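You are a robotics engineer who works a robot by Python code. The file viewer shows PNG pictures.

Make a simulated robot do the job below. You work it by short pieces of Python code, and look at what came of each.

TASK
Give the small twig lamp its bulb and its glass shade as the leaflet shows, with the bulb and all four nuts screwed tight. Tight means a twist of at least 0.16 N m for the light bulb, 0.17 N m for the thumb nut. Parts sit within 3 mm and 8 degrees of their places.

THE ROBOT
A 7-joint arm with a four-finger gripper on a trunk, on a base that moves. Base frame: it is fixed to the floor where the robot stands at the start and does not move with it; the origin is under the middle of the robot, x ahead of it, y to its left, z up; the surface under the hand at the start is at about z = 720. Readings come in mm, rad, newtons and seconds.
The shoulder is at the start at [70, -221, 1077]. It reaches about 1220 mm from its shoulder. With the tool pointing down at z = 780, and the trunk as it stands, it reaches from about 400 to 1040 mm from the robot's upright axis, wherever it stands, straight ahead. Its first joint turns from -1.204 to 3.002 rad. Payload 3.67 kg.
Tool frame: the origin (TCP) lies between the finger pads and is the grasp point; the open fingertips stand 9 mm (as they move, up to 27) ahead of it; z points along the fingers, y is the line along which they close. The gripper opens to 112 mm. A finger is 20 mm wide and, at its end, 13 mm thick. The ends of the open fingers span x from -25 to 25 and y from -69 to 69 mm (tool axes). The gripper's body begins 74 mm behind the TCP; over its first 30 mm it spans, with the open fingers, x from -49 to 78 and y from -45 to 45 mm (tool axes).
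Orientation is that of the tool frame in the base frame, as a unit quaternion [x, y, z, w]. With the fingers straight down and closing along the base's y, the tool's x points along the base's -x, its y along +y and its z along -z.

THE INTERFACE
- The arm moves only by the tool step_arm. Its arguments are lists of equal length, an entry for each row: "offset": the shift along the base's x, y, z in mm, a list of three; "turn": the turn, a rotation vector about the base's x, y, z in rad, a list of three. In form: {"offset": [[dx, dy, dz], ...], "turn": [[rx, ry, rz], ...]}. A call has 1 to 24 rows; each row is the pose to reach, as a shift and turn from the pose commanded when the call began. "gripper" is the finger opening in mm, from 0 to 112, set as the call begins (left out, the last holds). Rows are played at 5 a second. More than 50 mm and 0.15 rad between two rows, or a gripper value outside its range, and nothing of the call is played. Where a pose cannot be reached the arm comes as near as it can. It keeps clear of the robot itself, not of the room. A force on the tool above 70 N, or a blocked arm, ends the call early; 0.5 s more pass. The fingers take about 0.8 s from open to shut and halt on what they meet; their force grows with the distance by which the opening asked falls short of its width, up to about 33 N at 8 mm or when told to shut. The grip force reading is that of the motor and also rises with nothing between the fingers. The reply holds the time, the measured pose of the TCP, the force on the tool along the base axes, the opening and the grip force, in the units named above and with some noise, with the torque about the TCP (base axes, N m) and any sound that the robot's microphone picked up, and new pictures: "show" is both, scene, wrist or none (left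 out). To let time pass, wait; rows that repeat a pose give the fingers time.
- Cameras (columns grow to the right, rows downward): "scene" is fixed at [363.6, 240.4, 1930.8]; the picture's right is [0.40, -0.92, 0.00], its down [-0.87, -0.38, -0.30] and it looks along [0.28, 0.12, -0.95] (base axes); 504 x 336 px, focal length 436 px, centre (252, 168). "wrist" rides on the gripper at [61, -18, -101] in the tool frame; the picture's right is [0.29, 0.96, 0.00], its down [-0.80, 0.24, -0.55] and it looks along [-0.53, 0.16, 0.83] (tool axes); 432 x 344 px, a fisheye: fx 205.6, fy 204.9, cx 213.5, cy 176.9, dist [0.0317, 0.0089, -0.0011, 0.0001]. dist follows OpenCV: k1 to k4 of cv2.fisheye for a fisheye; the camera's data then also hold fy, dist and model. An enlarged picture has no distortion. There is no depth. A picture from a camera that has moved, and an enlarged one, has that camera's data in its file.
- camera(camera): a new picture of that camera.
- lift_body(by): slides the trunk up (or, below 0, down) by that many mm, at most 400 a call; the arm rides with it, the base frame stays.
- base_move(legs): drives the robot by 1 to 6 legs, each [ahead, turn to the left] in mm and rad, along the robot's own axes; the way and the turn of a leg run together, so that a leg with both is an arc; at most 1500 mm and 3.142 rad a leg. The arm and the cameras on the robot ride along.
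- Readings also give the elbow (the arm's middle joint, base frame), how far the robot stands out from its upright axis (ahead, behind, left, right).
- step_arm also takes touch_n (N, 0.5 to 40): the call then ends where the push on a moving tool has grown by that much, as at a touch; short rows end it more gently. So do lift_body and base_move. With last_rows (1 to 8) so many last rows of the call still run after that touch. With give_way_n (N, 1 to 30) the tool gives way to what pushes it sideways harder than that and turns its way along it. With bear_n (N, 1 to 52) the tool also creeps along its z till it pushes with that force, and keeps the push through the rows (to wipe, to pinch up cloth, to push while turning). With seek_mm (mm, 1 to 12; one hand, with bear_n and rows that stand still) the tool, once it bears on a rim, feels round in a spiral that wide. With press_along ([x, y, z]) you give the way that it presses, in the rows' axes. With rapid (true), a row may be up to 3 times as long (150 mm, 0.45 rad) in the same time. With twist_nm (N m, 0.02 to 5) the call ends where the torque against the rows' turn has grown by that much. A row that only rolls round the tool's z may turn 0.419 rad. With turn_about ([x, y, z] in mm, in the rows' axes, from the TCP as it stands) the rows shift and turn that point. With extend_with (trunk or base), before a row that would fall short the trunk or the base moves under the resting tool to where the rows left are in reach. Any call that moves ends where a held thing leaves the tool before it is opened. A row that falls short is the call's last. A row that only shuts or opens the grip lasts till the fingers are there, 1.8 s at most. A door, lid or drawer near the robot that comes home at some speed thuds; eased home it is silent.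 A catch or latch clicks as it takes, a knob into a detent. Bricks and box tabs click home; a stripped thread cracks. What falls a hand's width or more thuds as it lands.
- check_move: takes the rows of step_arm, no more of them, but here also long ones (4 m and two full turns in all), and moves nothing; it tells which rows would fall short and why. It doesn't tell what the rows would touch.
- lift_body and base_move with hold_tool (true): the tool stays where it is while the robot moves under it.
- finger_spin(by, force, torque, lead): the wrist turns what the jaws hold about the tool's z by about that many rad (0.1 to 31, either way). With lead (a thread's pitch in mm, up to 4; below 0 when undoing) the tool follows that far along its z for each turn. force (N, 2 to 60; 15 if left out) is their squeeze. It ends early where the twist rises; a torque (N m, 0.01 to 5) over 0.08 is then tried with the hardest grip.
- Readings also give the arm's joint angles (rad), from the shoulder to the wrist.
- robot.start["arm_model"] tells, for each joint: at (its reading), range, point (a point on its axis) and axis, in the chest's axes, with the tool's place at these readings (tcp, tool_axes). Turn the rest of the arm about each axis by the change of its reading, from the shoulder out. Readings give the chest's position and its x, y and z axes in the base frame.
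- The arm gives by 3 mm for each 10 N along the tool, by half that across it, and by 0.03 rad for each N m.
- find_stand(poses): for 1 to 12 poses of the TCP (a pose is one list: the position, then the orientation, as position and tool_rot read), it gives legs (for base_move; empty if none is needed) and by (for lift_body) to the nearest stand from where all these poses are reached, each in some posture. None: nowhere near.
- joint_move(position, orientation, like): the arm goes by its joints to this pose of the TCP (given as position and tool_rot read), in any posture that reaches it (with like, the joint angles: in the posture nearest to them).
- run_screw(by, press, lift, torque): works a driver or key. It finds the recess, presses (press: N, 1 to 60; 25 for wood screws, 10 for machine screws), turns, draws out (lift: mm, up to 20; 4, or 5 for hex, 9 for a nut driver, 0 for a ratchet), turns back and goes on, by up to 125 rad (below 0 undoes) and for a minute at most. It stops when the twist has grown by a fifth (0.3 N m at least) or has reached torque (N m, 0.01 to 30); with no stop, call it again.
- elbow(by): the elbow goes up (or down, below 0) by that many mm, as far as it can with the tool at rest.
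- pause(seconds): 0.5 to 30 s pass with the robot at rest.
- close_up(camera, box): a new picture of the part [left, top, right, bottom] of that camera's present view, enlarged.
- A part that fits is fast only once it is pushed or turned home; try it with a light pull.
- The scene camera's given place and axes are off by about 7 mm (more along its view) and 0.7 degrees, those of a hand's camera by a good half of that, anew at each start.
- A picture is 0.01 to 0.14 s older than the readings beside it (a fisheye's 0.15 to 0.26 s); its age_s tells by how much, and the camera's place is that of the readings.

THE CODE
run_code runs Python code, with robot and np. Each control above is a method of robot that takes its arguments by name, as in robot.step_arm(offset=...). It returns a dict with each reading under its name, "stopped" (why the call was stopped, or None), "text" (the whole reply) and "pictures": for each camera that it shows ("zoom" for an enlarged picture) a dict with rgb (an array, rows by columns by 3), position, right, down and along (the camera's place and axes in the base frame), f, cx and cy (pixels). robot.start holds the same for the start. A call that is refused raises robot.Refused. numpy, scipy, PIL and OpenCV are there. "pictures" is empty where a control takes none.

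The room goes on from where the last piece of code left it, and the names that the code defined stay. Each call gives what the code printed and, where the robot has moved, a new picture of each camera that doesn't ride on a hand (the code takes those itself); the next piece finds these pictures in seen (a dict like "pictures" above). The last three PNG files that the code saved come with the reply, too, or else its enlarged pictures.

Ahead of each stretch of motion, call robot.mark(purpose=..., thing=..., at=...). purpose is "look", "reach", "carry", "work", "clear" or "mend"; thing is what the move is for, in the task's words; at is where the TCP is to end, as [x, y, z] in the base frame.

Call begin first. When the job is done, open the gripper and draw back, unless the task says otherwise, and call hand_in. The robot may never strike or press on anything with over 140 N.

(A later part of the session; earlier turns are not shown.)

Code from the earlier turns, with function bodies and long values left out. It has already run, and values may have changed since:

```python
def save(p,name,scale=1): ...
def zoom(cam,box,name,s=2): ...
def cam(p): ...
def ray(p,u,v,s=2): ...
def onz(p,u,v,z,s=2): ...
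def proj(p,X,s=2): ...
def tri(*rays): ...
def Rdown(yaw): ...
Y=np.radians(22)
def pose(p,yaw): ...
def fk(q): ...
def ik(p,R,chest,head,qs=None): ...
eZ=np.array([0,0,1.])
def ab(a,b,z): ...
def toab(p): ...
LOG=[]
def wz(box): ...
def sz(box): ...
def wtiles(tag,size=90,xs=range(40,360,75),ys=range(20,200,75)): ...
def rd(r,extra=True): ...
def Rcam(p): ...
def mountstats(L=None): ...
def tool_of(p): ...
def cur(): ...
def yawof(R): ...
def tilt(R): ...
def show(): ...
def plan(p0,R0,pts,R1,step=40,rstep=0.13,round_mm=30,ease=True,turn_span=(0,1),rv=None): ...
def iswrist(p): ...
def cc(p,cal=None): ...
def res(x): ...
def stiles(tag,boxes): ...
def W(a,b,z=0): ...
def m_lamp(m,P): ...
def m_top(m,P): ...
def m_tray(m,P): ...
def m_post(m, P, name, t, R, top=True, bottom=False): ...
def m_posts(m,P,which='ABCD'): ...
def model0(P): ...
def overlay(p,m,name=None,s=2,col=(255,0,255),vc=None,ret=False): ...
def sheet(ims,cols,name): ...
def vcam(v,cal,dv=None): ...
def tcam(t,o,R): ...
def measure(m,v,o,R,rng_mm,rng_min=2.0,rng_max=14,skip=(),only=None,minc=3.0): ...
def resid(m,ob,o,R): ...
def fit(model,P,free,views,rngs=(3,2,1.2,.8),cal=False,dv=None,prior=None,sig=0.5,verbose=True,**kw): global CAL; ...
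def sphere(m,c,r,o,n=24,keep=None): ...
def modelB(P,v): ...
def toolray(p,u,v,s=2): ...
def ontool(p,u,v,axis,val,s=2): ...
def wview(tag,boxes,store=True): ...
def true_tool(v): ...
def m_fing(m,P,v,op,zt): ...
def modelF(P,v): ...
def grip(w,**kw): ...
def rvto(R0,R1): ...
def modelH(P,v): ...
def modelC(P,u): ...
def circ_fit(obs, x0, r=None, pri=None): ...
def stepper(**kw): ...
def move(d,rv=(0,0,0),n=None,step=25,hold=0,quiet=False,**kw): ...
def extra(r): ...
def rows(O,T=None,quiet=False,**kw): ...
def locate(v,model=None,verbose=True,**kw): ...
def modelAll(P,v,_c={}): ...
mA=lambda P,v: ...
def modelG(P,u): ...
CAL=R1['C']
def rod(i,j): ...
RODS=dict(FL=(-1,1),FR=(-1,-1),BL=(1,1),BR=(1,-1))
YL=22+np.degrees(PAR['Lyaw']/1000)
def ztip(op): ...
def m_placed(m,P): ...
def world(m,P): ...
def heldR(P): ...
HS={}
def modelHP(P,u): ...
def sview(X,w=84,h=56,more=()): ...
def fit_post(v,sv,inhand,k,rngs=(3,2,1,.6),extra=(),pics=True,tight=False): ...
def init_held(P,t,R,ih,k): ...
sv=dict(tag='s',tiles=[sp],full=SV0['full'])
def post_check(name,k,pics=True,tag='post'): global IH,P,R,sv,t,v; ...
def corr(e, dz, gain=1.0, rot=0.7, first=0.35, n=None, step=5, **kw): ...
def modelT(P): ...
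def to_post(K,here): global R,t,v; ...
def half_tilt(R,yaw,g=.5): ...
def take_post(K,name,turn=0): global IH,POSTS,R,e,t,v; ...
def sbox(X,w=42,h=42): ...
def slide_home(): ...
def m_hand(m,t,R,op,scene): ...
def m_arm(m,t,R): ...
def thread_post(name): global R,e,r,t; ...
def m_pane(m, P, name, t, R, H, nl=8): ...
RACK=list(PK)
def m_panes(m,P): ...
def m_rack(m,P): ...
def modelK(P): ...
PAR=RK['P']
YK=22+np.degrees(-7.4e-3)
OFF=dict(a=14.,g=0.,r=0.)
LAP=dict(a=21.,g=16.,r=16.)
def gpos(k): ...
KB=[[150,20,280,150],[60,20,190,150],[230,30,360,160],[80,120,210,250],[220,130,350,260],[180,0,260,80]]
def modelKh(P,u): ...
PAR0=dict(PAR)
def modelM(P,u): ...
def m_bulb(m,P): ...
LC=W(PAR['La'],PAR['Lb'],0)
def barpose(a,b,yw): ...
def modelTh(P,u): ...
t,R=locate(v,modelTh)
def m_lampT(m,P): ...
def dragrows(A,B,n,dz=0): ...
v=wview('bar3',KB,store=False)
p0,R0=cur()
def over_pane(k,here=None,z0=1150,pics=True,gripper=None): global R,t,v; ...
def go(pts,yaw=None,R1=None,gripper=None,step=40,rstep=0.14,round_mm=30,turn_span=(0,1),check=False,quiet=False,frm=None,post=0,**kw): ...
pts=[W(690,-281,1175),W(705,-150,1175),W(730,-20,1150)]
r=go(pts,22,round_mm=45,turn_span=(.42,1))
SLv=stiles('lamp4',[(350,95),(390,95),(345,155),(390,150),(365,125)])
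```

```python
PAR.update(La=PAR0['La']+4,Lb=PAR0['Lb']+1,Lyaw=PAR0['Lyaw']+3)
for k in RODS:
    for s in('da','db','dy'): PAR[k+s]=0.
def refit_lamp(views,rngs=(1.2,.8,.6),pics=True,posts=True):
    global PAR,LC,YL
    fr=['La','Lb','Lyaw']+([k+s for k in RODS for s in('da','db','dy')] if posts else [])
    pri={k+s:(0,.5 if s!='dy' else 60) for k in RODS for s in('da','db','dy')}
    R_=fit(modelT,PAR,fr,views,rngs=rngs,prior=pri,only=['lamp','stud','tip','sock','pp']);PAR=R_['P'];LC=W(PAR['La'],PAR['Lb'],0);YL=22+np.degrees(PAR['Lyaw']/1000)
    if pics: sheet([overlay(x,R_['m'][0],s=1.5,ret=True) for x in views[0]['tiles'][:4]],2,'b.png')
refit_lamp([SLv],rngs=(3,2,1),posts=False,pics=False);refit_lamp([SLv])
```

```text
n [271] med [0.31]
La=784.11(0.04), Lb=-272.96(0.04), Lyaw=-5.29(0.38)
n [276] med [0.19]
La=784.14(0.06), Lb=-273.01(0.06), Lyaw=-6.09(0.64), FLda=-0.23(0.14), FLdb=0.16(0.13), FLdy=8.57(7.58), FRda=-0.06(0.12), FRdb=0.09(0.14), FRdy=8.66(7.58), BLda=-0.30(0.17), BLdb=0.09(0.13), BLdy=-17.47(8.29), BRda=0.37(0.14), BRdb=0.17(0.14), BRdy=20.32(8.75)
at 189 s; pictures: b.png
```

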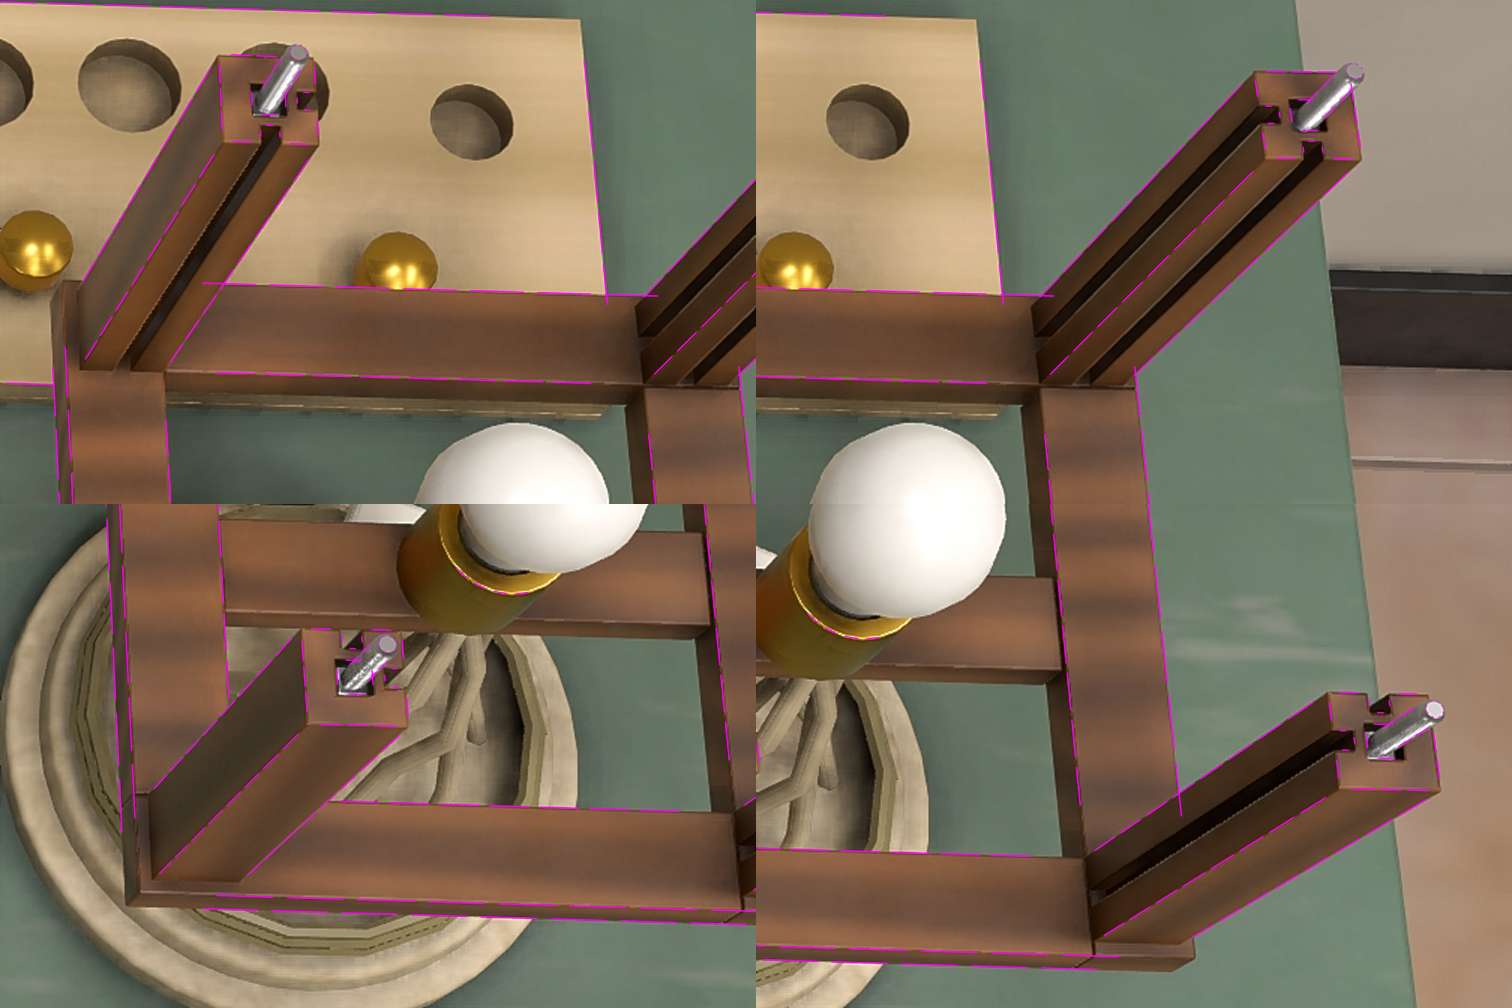

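```python
SIDES=dict(F=('FL','FR',0),B=('BL','BR',0),L=('BL','FL',-1),R=('BR','FR',-1))   # far post, near (camera-side) post, quarter turns
STACK={s:[] for s in SIDES}
def postxy(k):
    i,j=RODS[k];R=Rz(Y+PAR['Lyaw']/1000);return LC+R@np.array([i*PAR['Ls']+PAR[k+'da'],j*PAR['Ls']+PAR[k+'db'],0])
def slot(s):
    f,n,q=SIDES[s];A,B=postxy(f),postxy(n);d=(A-B)/np.linalg.norm(A-B);x=np.cross(d,eZ)
    A=A-d*10+np.cross(eZ,-d)*10*PAR[f+'dy']/1000;B=B+d*10+np.cross(eZ,d)*10*PAR[n+'dy']/1000
    d=(A-B)/np.linalg.norm(A-B);return (A+B)/2,np.stack([np.cross(d,eZ),d,eZ],1)
def stack_z(s): return PAR['Lz']+sum(PAR['H'+c] for c in STACK[s])
def m_stack(m,P):
    for s in SIDES:
        i,j=np.add(RODS[SIDES[s][0]],RODS[SIDES[s][1]])/2;Rl=Rz(Y+P['Lyaw']/1000);c=W(P['La'],P['Lb'],0)+Rl@np.array([i*P['Ls'],j*P['Ls'],0]);z=P['Lz']
        for col in STACK[s]:
            z+=P['H'+col];m_pane(m,P,'st'+s+col,c+[0,0,z],Rl@Rz(SIDES[s][2]*np.pi/2),P['H'+col])
def world(m,P):
    m_lamp(m,P);m_bulb(m,P);m_tray(m,P);m_placed(m,P);m_stack(m,P)
PAR.update(Ha=81.4,Hg=34.1,Hr=34.1,Gz=723.4)
RIH=np.array([[0,-1,0],[-1,0,0],[0,0,-1.]])
def pane_world(P,t,R):
    Rh=R@Rv(np.array([P['irx'],P['iry'],P['irz']])/1000)@RIH;return t+R@np.array([P['ix'],P['iy'],P['iz']]),Rh
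def modelHG(P,u):
    m=M();world(m,P);b,Rh=pane_world(P,HS['t'],HS['R']);H=P['H'+HS['c']]
    m_pane(m,P,'held',b+Rh[:,2]*H,Rh,H,14);m_hand(m,HS['t'],HS['R'],4,not iswrist(u['full']));return m.done()
IP=['ix','iy','iz','irx','iry','irz']
GB=[[190,0,280,90],[180,50,270,140],[170,120,270,240],[90,0,220,110],[50,70,180,200],[230,0,360,110],[260,70,390,200],[215,5,265,55]]
def pane_check(s,pics=True,again=False):
    global t,R,v,sv,IHP,PW
    c=HS['c'];v=wview('g',GB,store=False);v['dil']=2;t,R=true_tool(v);HS.update(t=t,R=R)
    Q=dict(PAR);Q.update(IHP)
    F0=fit(lambda P,u:modelHG(P,u),Q,[],[v],rngs=(2.5,1.5,1,.6),dv=(1.2,2.5),verbose=False,skip=['held','st'+'F','stB','stL','stR']);v['dv']=F0['D'][0];t,R=true_tool(v);HS.update(t=t,R=R)
    print('loc n',len(F0['rs'][0]),'med',np.median(abs(F0['rs'][0])).round(2),'dv',v['dv'])
    b,Rh=pane_world(Q,t,R);sv=sview(b+Rh[:,1]*60+[0,0,5],more=[b-Rh[:,1]*60+[0,0,5]])
    pri=HS['pri'];F_=fit(modelHG,Q,IP,[v,sv],rngs=(1.,.6) if again else (2.5,1.5,1,.6),only=['held'],prior=pri)
    IHP={k:F_['P'][k] for k in IP};b,Rh=pane_world(F_['P'],t,R);PW=(b,Rh)
    c0,Rs=slot(s);top=PAR['Lz']+PAR['PL'];E={}
    for nm,sg in(('far',1),('near',-1)): E[nm]=Rs.T@(b+sg*Rh[:,1]*PAR['Gl']-c0-sg*Rs[:,1]*PAR['Gl']-[0,0,top])
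    rv=Rs.T@rvto(Rs,Rh)
    print('>>> across/along/up  far',E['far'],'near',E['near'],'| pitch,lean,yaw mrad',1000*rv)
    if pics:
        ims=[overlay(x,F_['m'][0],s=1.4,ret=True,vc=tcam(x,*vcam(v,CAL,v['dv']))) for x in (v['tiles'][0],v['tiles'][1],v['tiles'][-1])]+[v['full']['rgb']]+[overlay(x,F_['m'][1],s=1.2,ret=True) for x in sv['tiles']]
        sheet(ims,3,'a.png')
    return E
def take_pane(k,s,gap=17):
    global IHP,E
    go(gpos(k),R1=half_tilt(R,YK+90),frm=(t,R),step=16,touch_n=6)
    assert LOG[-1][0]['stopped'] is None
    r=grip(0);assert 1<r['opening']<7
    c=k[0];RACK.remove(k);iz=27-LAP[c]+PAR['H'+c]
    IHP=dict(ix=OFF[c],iy=0.,iz=iz,irx=0.,iry=0.,irz=0.);HS['c']=c
    HS['pri']=dict(ix=(OFF[c],2),iy=(0,.8),iz=(iz,1.2),irx=(0,15),iry=(0,8),irz=(0,4))
    c0,Rs=slot(s);top=PAR['Lz']+PAR['PL'];tgt=c0+Rs[:,1]*OFF[c];T_=toab(tgt);p0=toab(cur()[0])
    robot.mark(purpose='carry',thing='glass pane',at=(tgt+[0,0,stack_z(s)+iz]).tolist())
    zc=top+52+iz
    pts=[W(p0[0],p0[1],p0[2]+95),W(p0[0]*.3+T_[0]*.7,20,zc+5),W(T_[0],T_[1],zc+3),W(T_[0],T_[1],top+gap+iz)]
    go(pts,R1=half_tilt(cur()[1],YL+90+90*SIDES[s][2]),round_mm=45,step=48,turn_span=(.12,.8),post=1)
    E=pane_check(s)
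take_pane('a2R','F')
```

```text
stop: None | t 190.9 pos [625.6, 618.6, 811.1] F [0.8, -0.1, 0.3] T [-0.04, -0.03, -0.01] open 21.7 grip 0.0
tcp [626.49 620.98 811.36] ab [813.49 341.07 811.36] yaw 111.49 tilt [-0.24 -0.27]
q [2.126, -0.281, 0.258, 1.567, -0.148, -0.546, -0.733] elbow [524.3, 362.5, 1426.5]
stop: None | t 191.7 pos [625.9, 618.6, 810.8] F [-0.4, 0.4, -0.3] T [0.01, -0.01, -0.01] open 4.0 grip 30.6
['mean force: [-0.23, 0.17, 0.07]']
tcp [626.7  620.97 811.05] ab [813.68 340.98 811.05] yaw 111.52 tilt [-0.22 -0.27]
stop: None | t 198.0 pos [749.3, 22.6, 1156.5] F [-0.6, 0.4, -1.4] T [-0.01, -0.05, -0.04] open 4.0 grip 31.1
tcp [ 751.63   23.87 1157.64] ab [ 705.85 -259.43 1157.64] yaw 111.6 tilt [ 0.13 -0.  ]
q [2.971, 1.58, 0.618, 2.244, -1.29, -1.923, -0.513] elbow [652.7, -413.7, 1206.3]
loc n 148 med 0.32 dv [-0.27 -0.15 -0.64 -0.78  0.23  0.21]
n [20, 26] med [0.12, 0.33]
ix=11.65(0.19), iy=0.53(0.07), iz=87.73(0.37), irx=-8.60(1.04), iry=1.94(3.15), irz=0.23(1.56)
>>> across/along/up  far [ 1.04  1.09 15.43] near [ 0.94  1.09 15.93] | pitch,lean,yaw mrad [-3.43  7.02 -0.67]
at 198 s; pictures: scene, a.png
```

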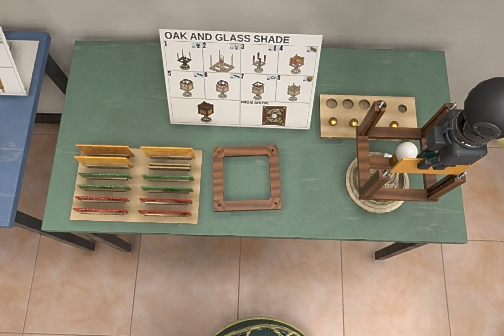

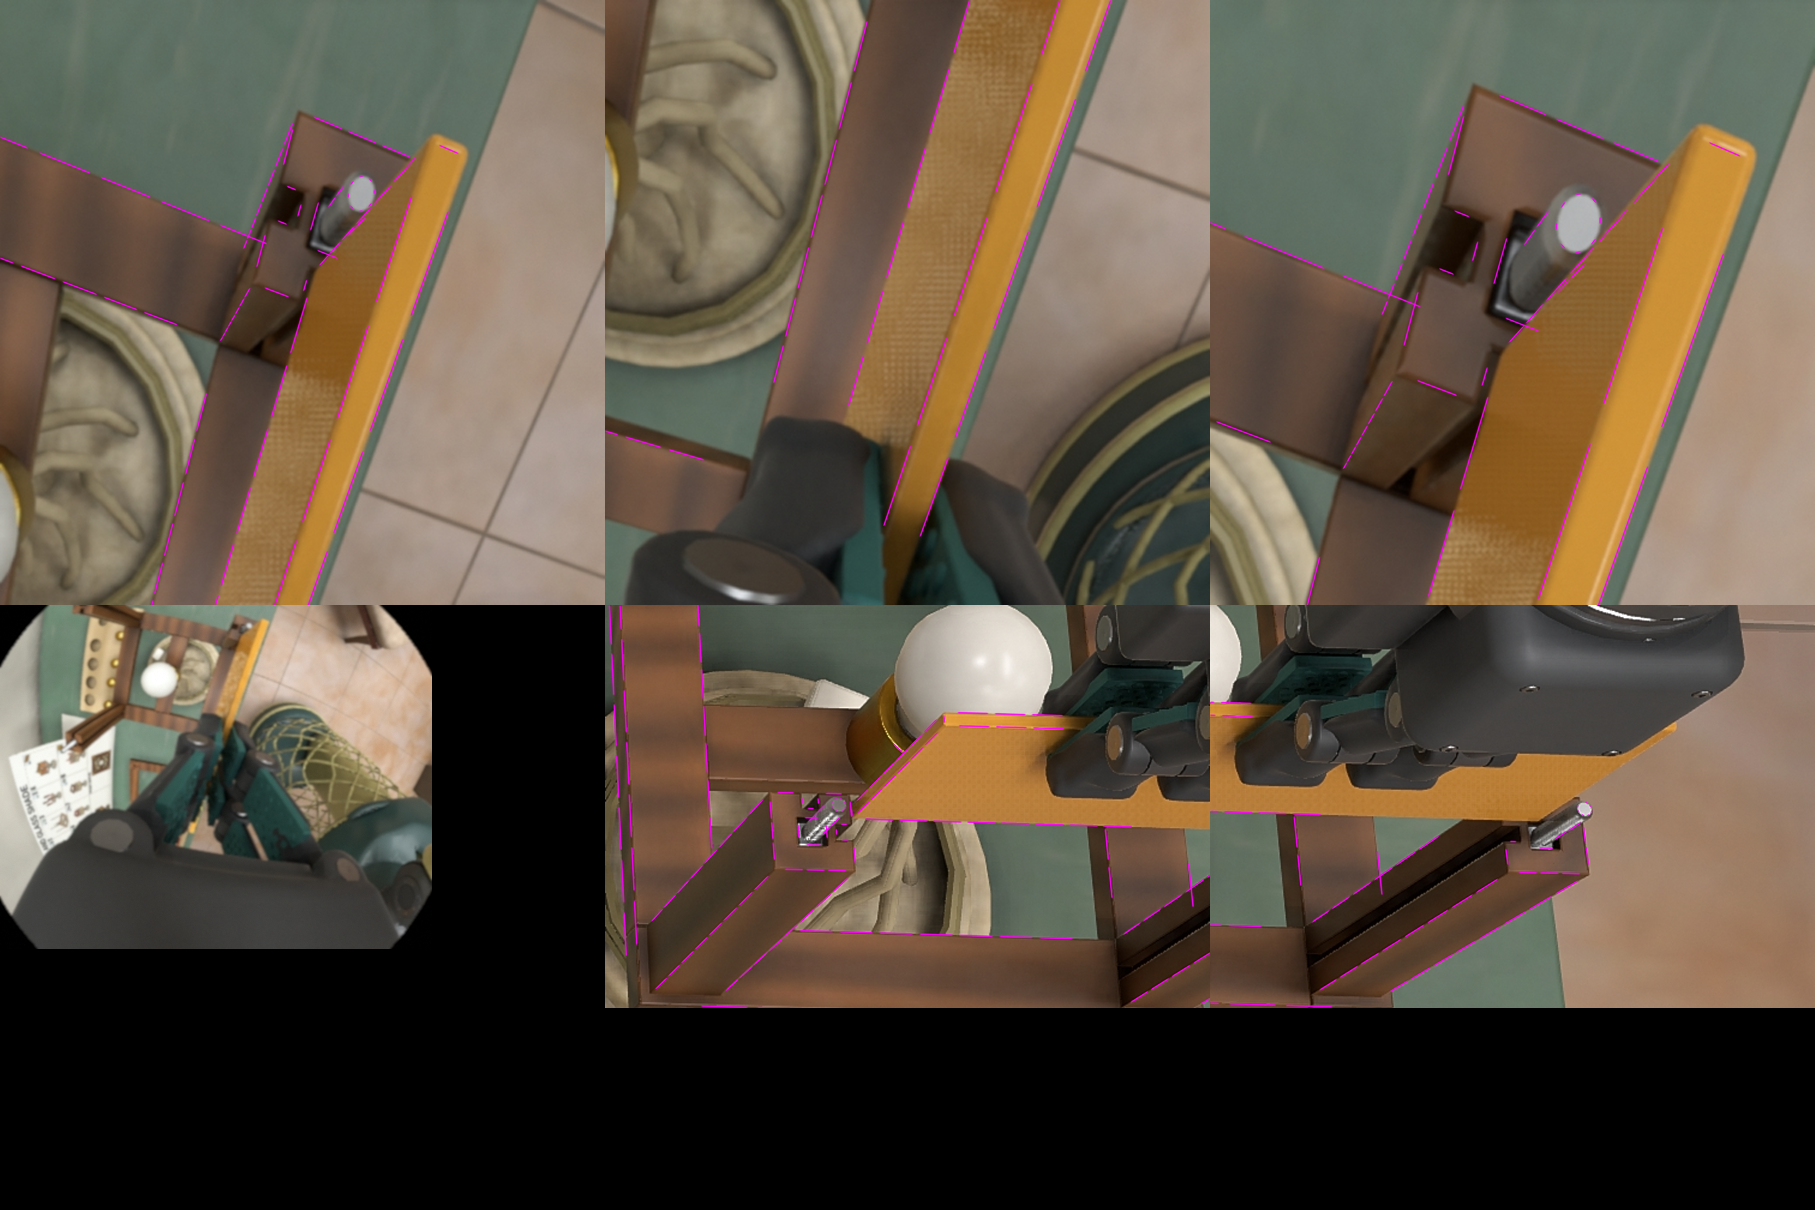

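```python
def corr_pane(s,dz,gain=.9,rg=(.6,.6,.8),first=.6,n=None,step=4,hold=1,bias=(0,0),**kw):
    c0,Rs=slot(s);b,Rh=PW;e=(E['far']+E['near'])/2
    rl=-np.array(rg)*(Rs.T@rvto(Rs,Rh));rl[abs(rl)<np.array([.004,.005,.002])*np.array(rg)]=0;rv=Rs@rl
    d=-gain*(Rs@np.array([e[0]-bias[0],e[1]-bias[1],0]))+np.cross(rv,t-b);d[2]=0
    n=n or max(2,int(np.ceil(abs(dz)/step)));f=np.r_[np.arange(1,n+1)/n,np.ones(hold)];g=np.clip(f/first,0,1)
    print('cmd',Rs.T@d,dz,1000*rl)
    return rows(g[:,None]*d+f[:,None]*np.array([0,0,dz]),g[:,None]*rv,quiet=True,**kw)
def up(): return min(E['far'][2],E['near'][2])
r=corr_pane('F',5-up());E=pane_check('F',again=True)
```

```text
cmd [-1.26 -0.98  0.  ] -10.43306710138313 [ 0.   -4.21  0.  ]
stop: None | t 199.0 pos [748.4, 21.0, 1147.2] F [0.0, -0.3, -1.4] T [0.01, 0.0, -0.01] open 4.0 grip 30.4
loc n 146 med 0.34 dv [-0.5   0.31  1.01  0.23 -0.66 -1.1 ]
n [21, 27] med [0.22, 0.29]
ix=11.76(0.21), iy=0.62(0.07), iz=88.11(0.41), irx=-8.24(1.02), iry=-1.54(3.21), irz=-0.01(1.75)
>>> across/along/up  far [-1.48  0.01  6.37] near [-1.48  0.01  6.24] | pitch,lean,yaw mrad [0.87 7.5  0.02]
at 199 s; pictures: scene, a.png
```

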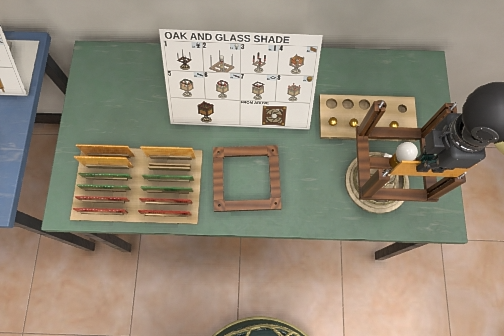

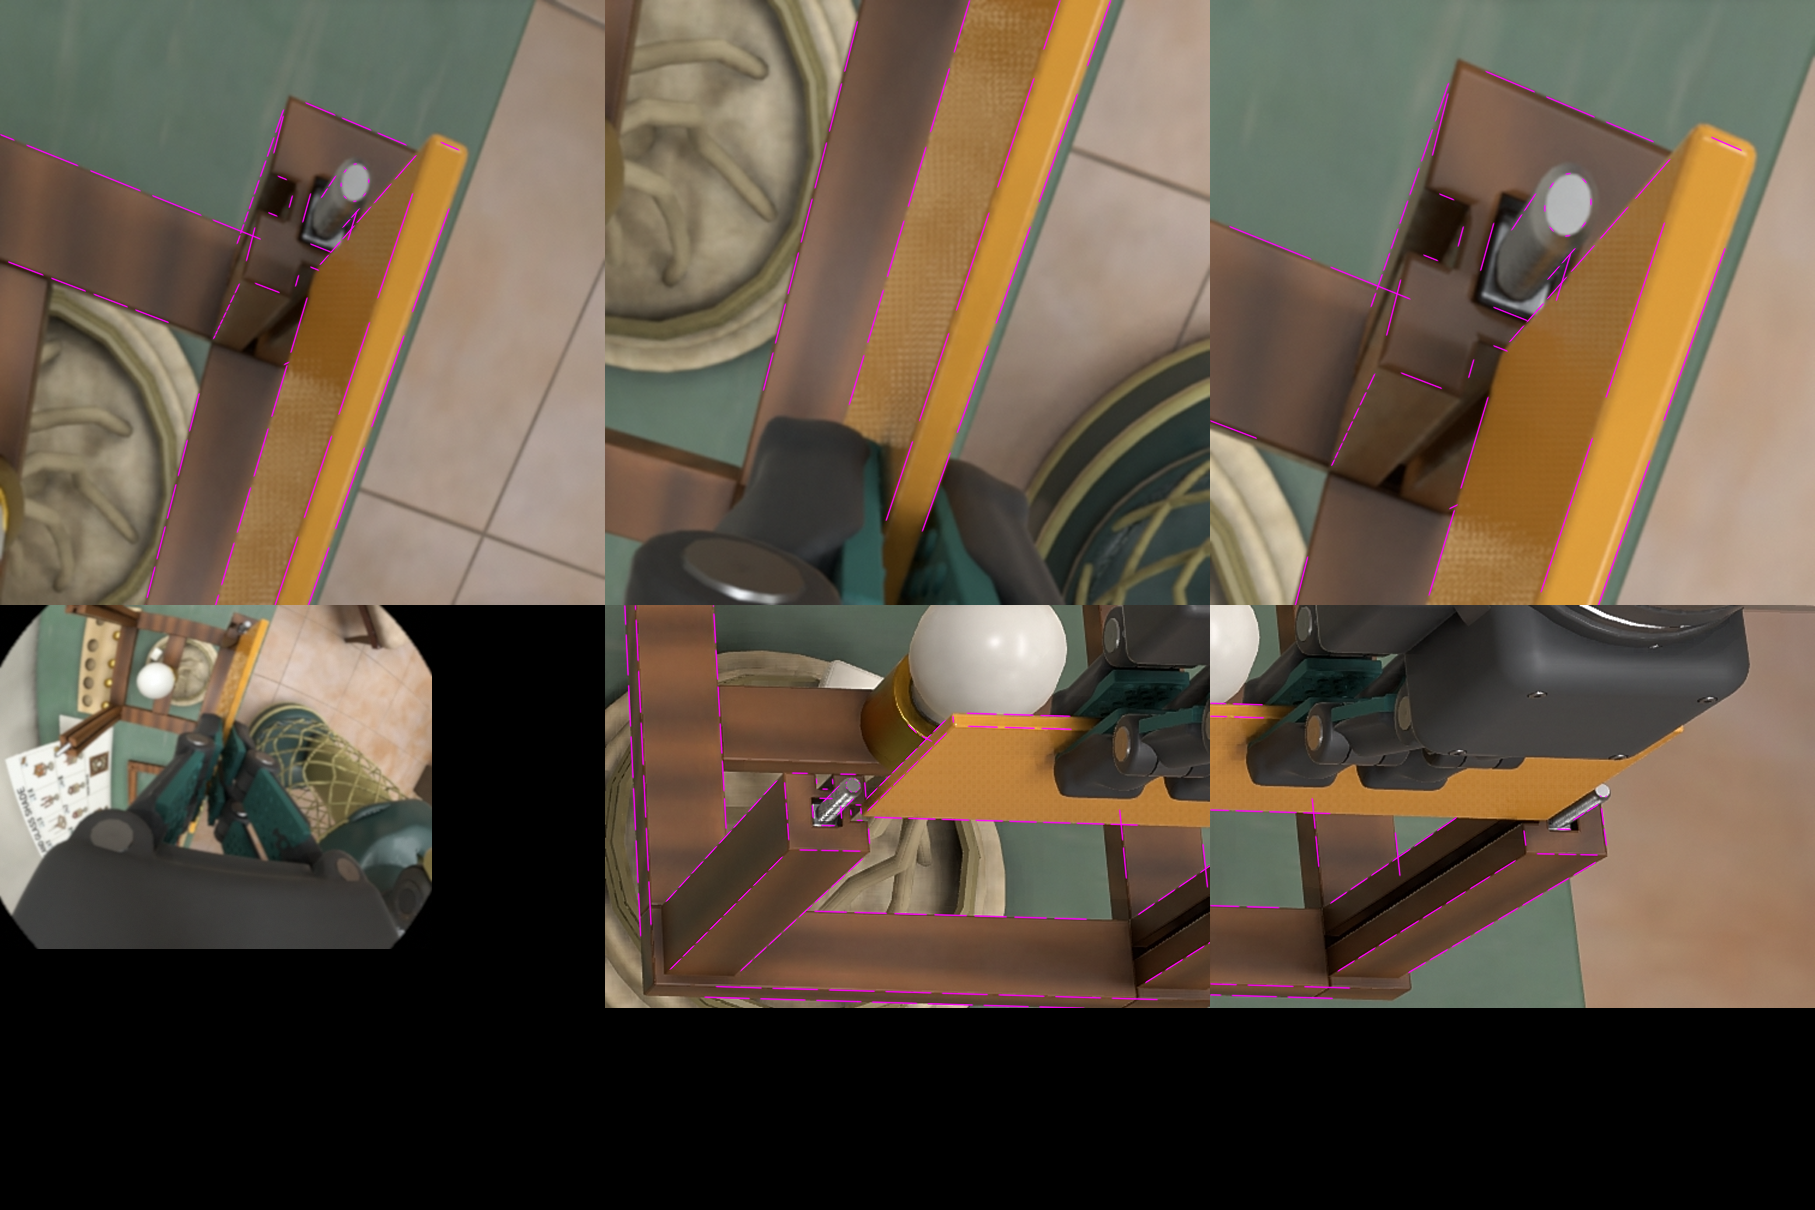

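```python
r=corr_pane('F',3-up(),rg=(0,0,0),gain=.9,first=.5);E=pane_check('F',again=True,pics=False)
```

```text
cmd [ 1.33 -0.01  0.  ] -3.2449117682883752 [0. 0. 0.]
stop: None | t 200.0 pos [749.1, 23.2, 1144.6] F [-0.1, -0.8, -1.5] T [-0.01, 0.0, -0.03] open 4.0 grip 30.6
loc n 146 med 0.36 dv [-0.78  0.84 -0.58 -2.52  1.61  0.67]
n [21, 26] med [0.2, 0.55]
ix=11.40(0.21), iy=0.33(0.07), iz=86.64(0.43), irx=-8.64(1.06), iry=-2.90(3.11), irz=1.51(1.76)
>>> across/along/up  far [-0.12  1.16  3.85] near [-0.41  1.16  3.54] | pitch,lean,yaw mrad [ 2.19  3.14 -2.02]
at 200 s; pictures: scene, 815_zoom.png, 817_zoom.png, 818_zoom.png
```

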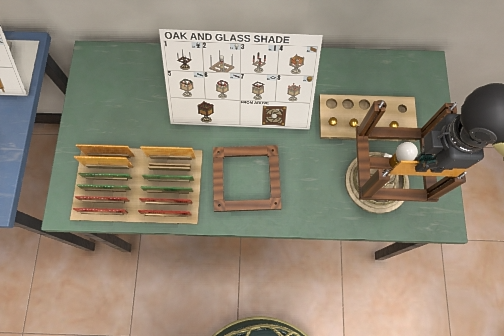

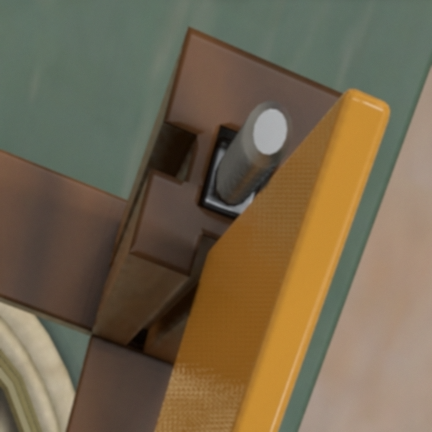

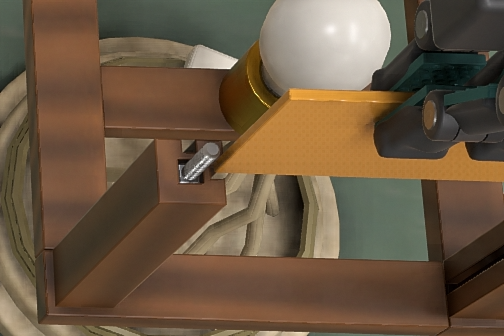

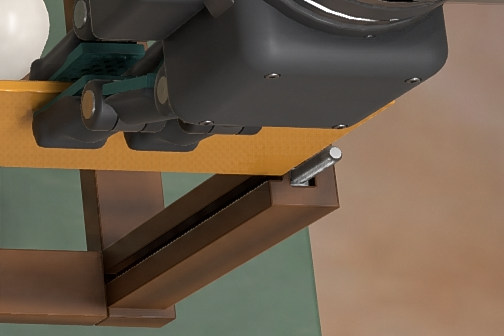

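```python
r=corr_pane('F',-12,rg=(0,0,0),gain=.6,first=.2,step=1.5,touch_n=3);E=pane_check('F',again=True)
```

```text
cmd [ 0.16 -0.7   0.  ] -12 [ 0.  0. -0.]
stop: stopped in row 5: the force on the tool changed by as much as was asked; the commanded pose now lies on the row's line, as far along as the tool got | t 201.5 pos [748.7, 21.6, 1139.9] F [0.3, 0.7, -1.0] T [-0.02, 0.01, -0.02] open 4.0 grip 30.5
["stopped in row 5: the force on the tool changed by as much as was asked; the commanded pose now lies on the row's line, as far along as the tool got"]
loc n 148 med 0.41 dv [ 0.72  1.86  0.44  0.79 -0.37 -2.49]
n [23, 25] med [0.15, 0.23]
ix=11.67(0.20), iy=0.53(0.07), iz=87.55(0.38), irx=-8.70(1.03), iry=-2.72(3.19), irz=0.94(1.54)
>>> across/along/up  far [-0.92  0.92 -0.59] near [-1.09  0.92 -0.65] | pitch,lean,yaw mrad [ 0.44  0.46 -1.21]
at 201 s; pictures: scene, a.png
```

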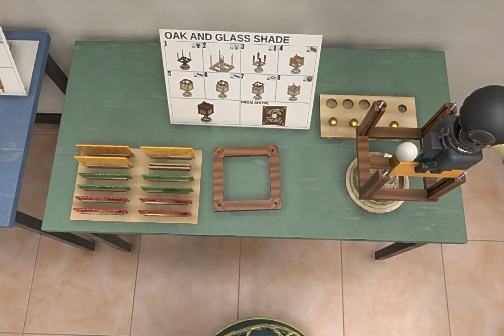

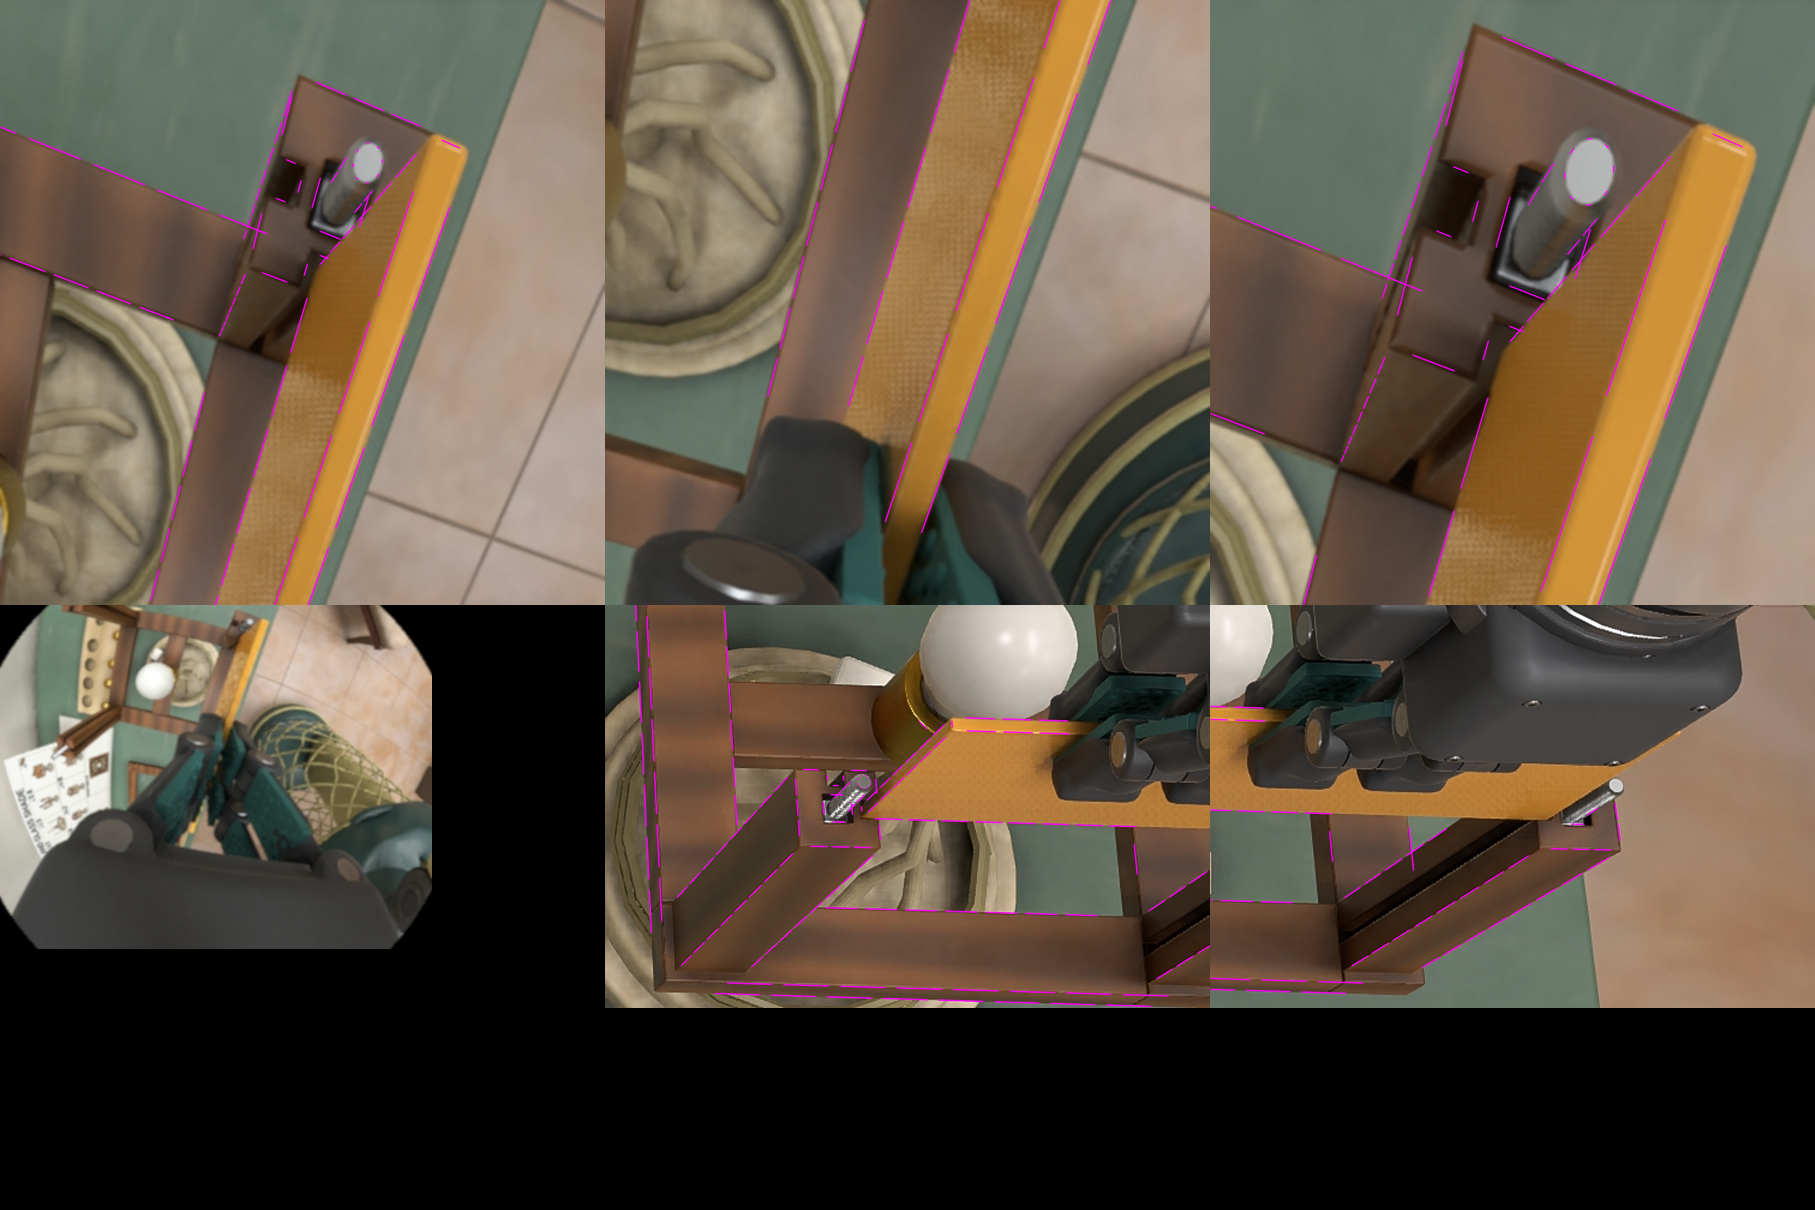

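```python
def nudge(s,gain=1.0,dz=-9,lift=0.2,**kw):
    c0,Rs=slot(s);e=(E['far']+E['near'])/2;d=-gain*(Rs@np.array([e[0],e[1],0]));yw=(E['far'][0]-E['near'][0])/144
    rv=np.array([0,0,yw if abs(yw)>.003 else 0]);print('cmd',Rs.T@d,1000*rv[2])
    n=int(np.ceil(-dz/1.5));O=[d*.5+[0,0,lift],d+[0,0,lift],d+[0,0,lift]]+[d+[0,0,dz*(i+1)/n] for i in range(n)];O.append(O[-1])
    return rows(O,[rv*.5]+[rv]*(len(O)-1),quiet=True,touch_n=3,**kw)
r=nudge('F');E=pane_check('F',again=True)
```

```text
cmd [ 1.01 -0.92  0.  ] 0
stop: None | t 203.6 pos [749.9, 20.7, 1131.9] F [0.0, 0.2, -1.4] T [-0.03, 0.0, -0.03] open 4.0 grip 31.1
loc n 139 med 0.39 dv [-1.27  0.72  0.87 -0.55 -3.09  1.51]
n [20, 23] med [0.14, 0.23]
ix=11.84(0.24), iy=0.40(0.07), iz=87.21(0.41), irx=-8.47(1.13), iry=0.43(3.44), irz=1.12(1.75)
>>> across/along/up  far [-0.63 -0.52 -8.44] near [-0.68 -0.52 -8.33] | pitch,lean,yaw mrad [-0.77 -1.71 -0.4 ]
at 204 s; pictures: scene, a.png
```

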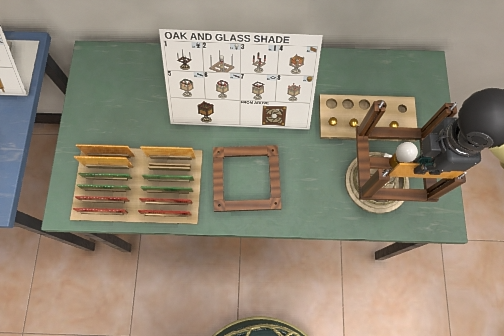

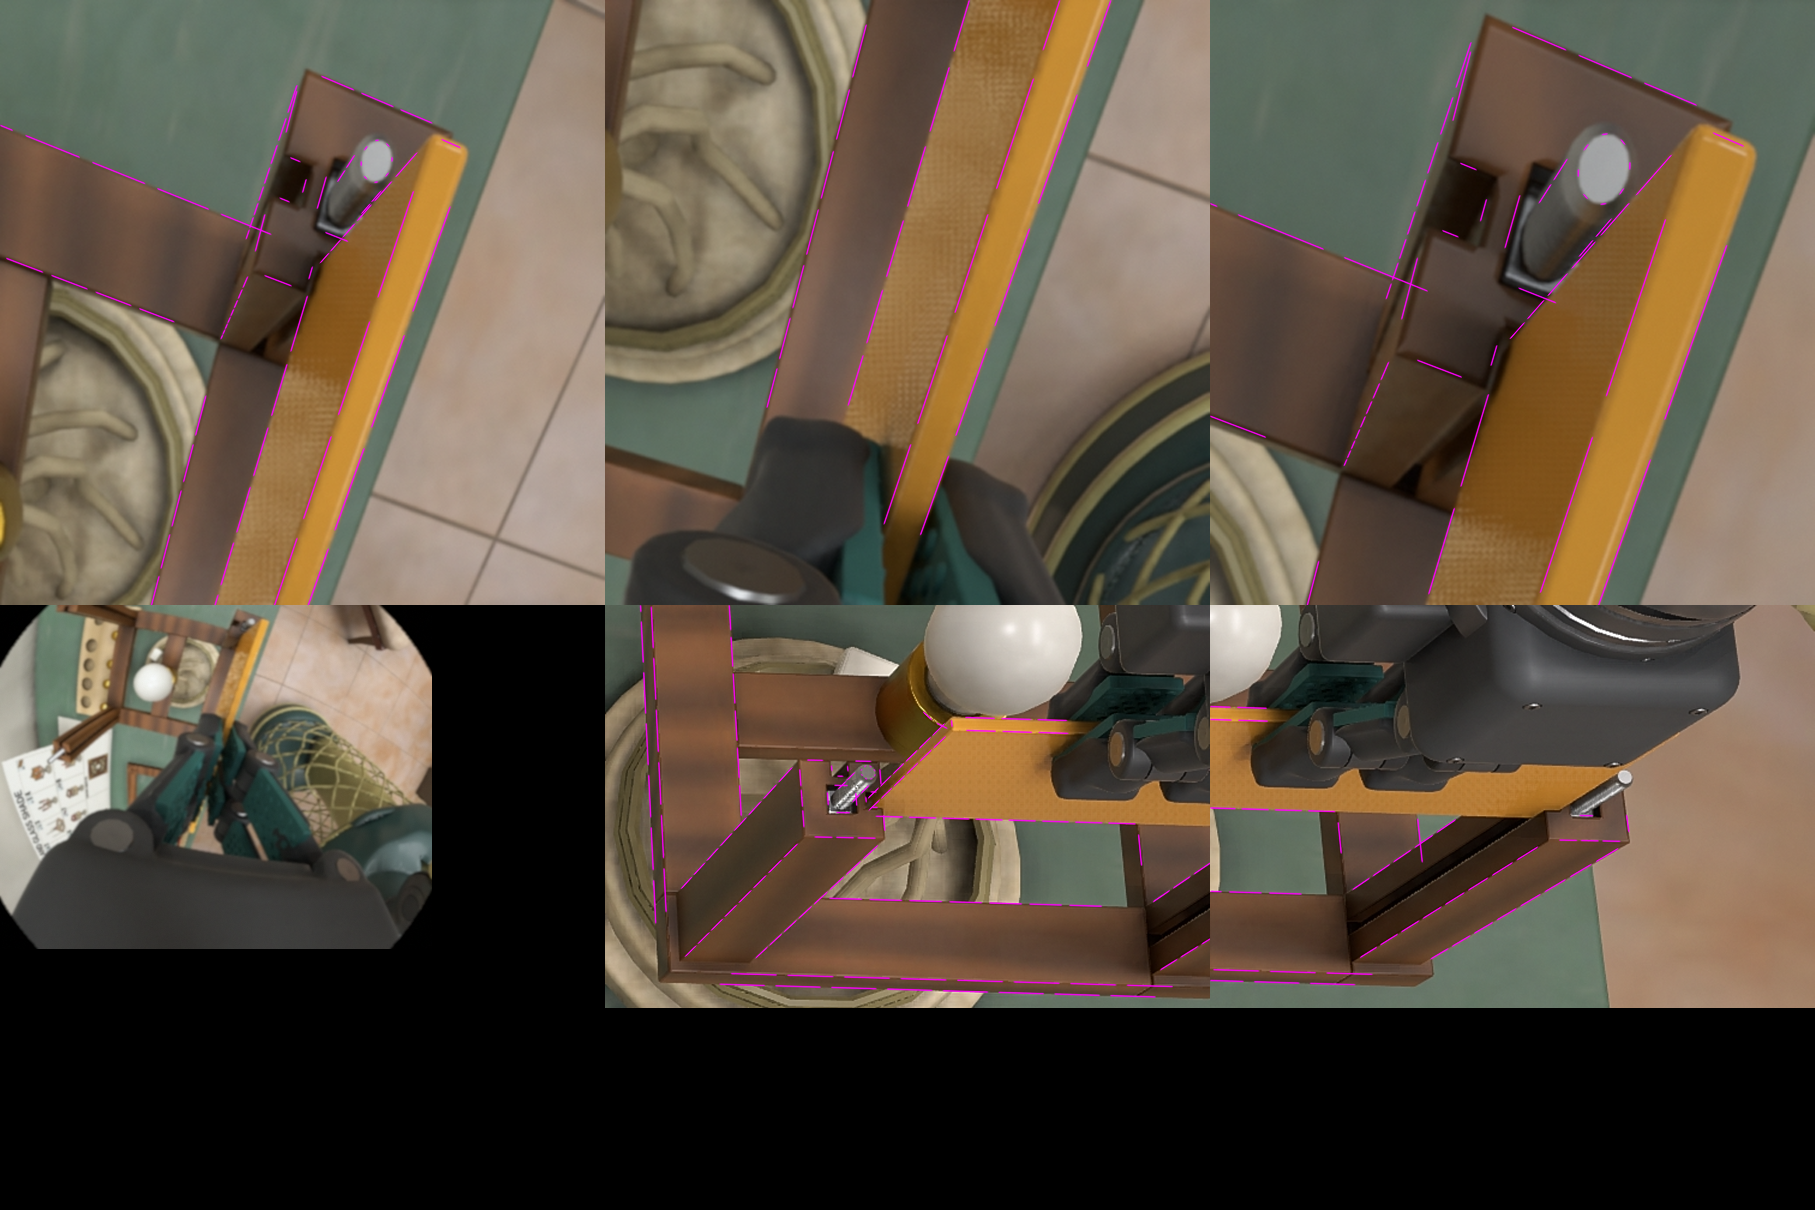

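```python
def pane_home(s):
    global E
    c0,Rs=slot(s);e=(E['far']+E['near'])/2;left=PAR['Lz']+PAR['PL']+e[2]-stack_z(s);d=-.6*(Rs@np.array([e[0],e[1],0]))
    n=int(np.clip(np.ceil((left-7)/6),1,18));zs=np.r_[np.linspace(0,left-7,n+1)[1:],left-7+np.arange(1,6)*2.3]
    r=rows([d*min(1,z/20)+[0,0,-z] for z in zs],touch_n=5,give_way_n=2,quiet=True);print('q',r['joint angles'],r['elbow'])
    E=pane_check(s,again=True);gap=[round(PAR['Lz']+PAR['PL']+E[k][2]-stack_z(s),2) for k in E];print('gap under the pane',gap);return max(gap)
g_=pane_home('F')
```

```text
stop: stopped in row 23: the force on the tool changed by as much as was asked; the commanded pose now lies on the row's line, as far along as the tool got | t 210.4 pos [749.8, 22.5, 991.0] F [0.2, -0.4, -1.5] T [0.03, 0.05, 0.05] open 4.0 grip 30.4
["stopped in row 23: the force on the tool changed by as much as was asked; the commanded pose now lies on the row's line, as far along as the tool got"]
q [2.709, 1.749, 0.572, 2.332, -1.606, -1.777, -0.564] [624.6, -433.9, 1115.6]
loc n 43 med 0.48 dv [-0.11  0.32  0.68  0.1  -1.71  0.83]
n [13, 7] med [0.16, 0.29]
ix=14.00(2.00), iy=0.59(0.09), iz=87.41(0.62), irx=-10.23(1.49), iry=0.84(7.53), irz=0.31(2.38)
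>>> across/along/up  far [  -0.16   -2.35 -149.3 ] near [   0.02   -2.35 -149.15] | pitch,lean,yaw mrad [-1.01  3.02  1.23]
gap under the pane [np.float64(0.7), np.float64(0.85)]
at 210 s; pictures: scene, a.png
```

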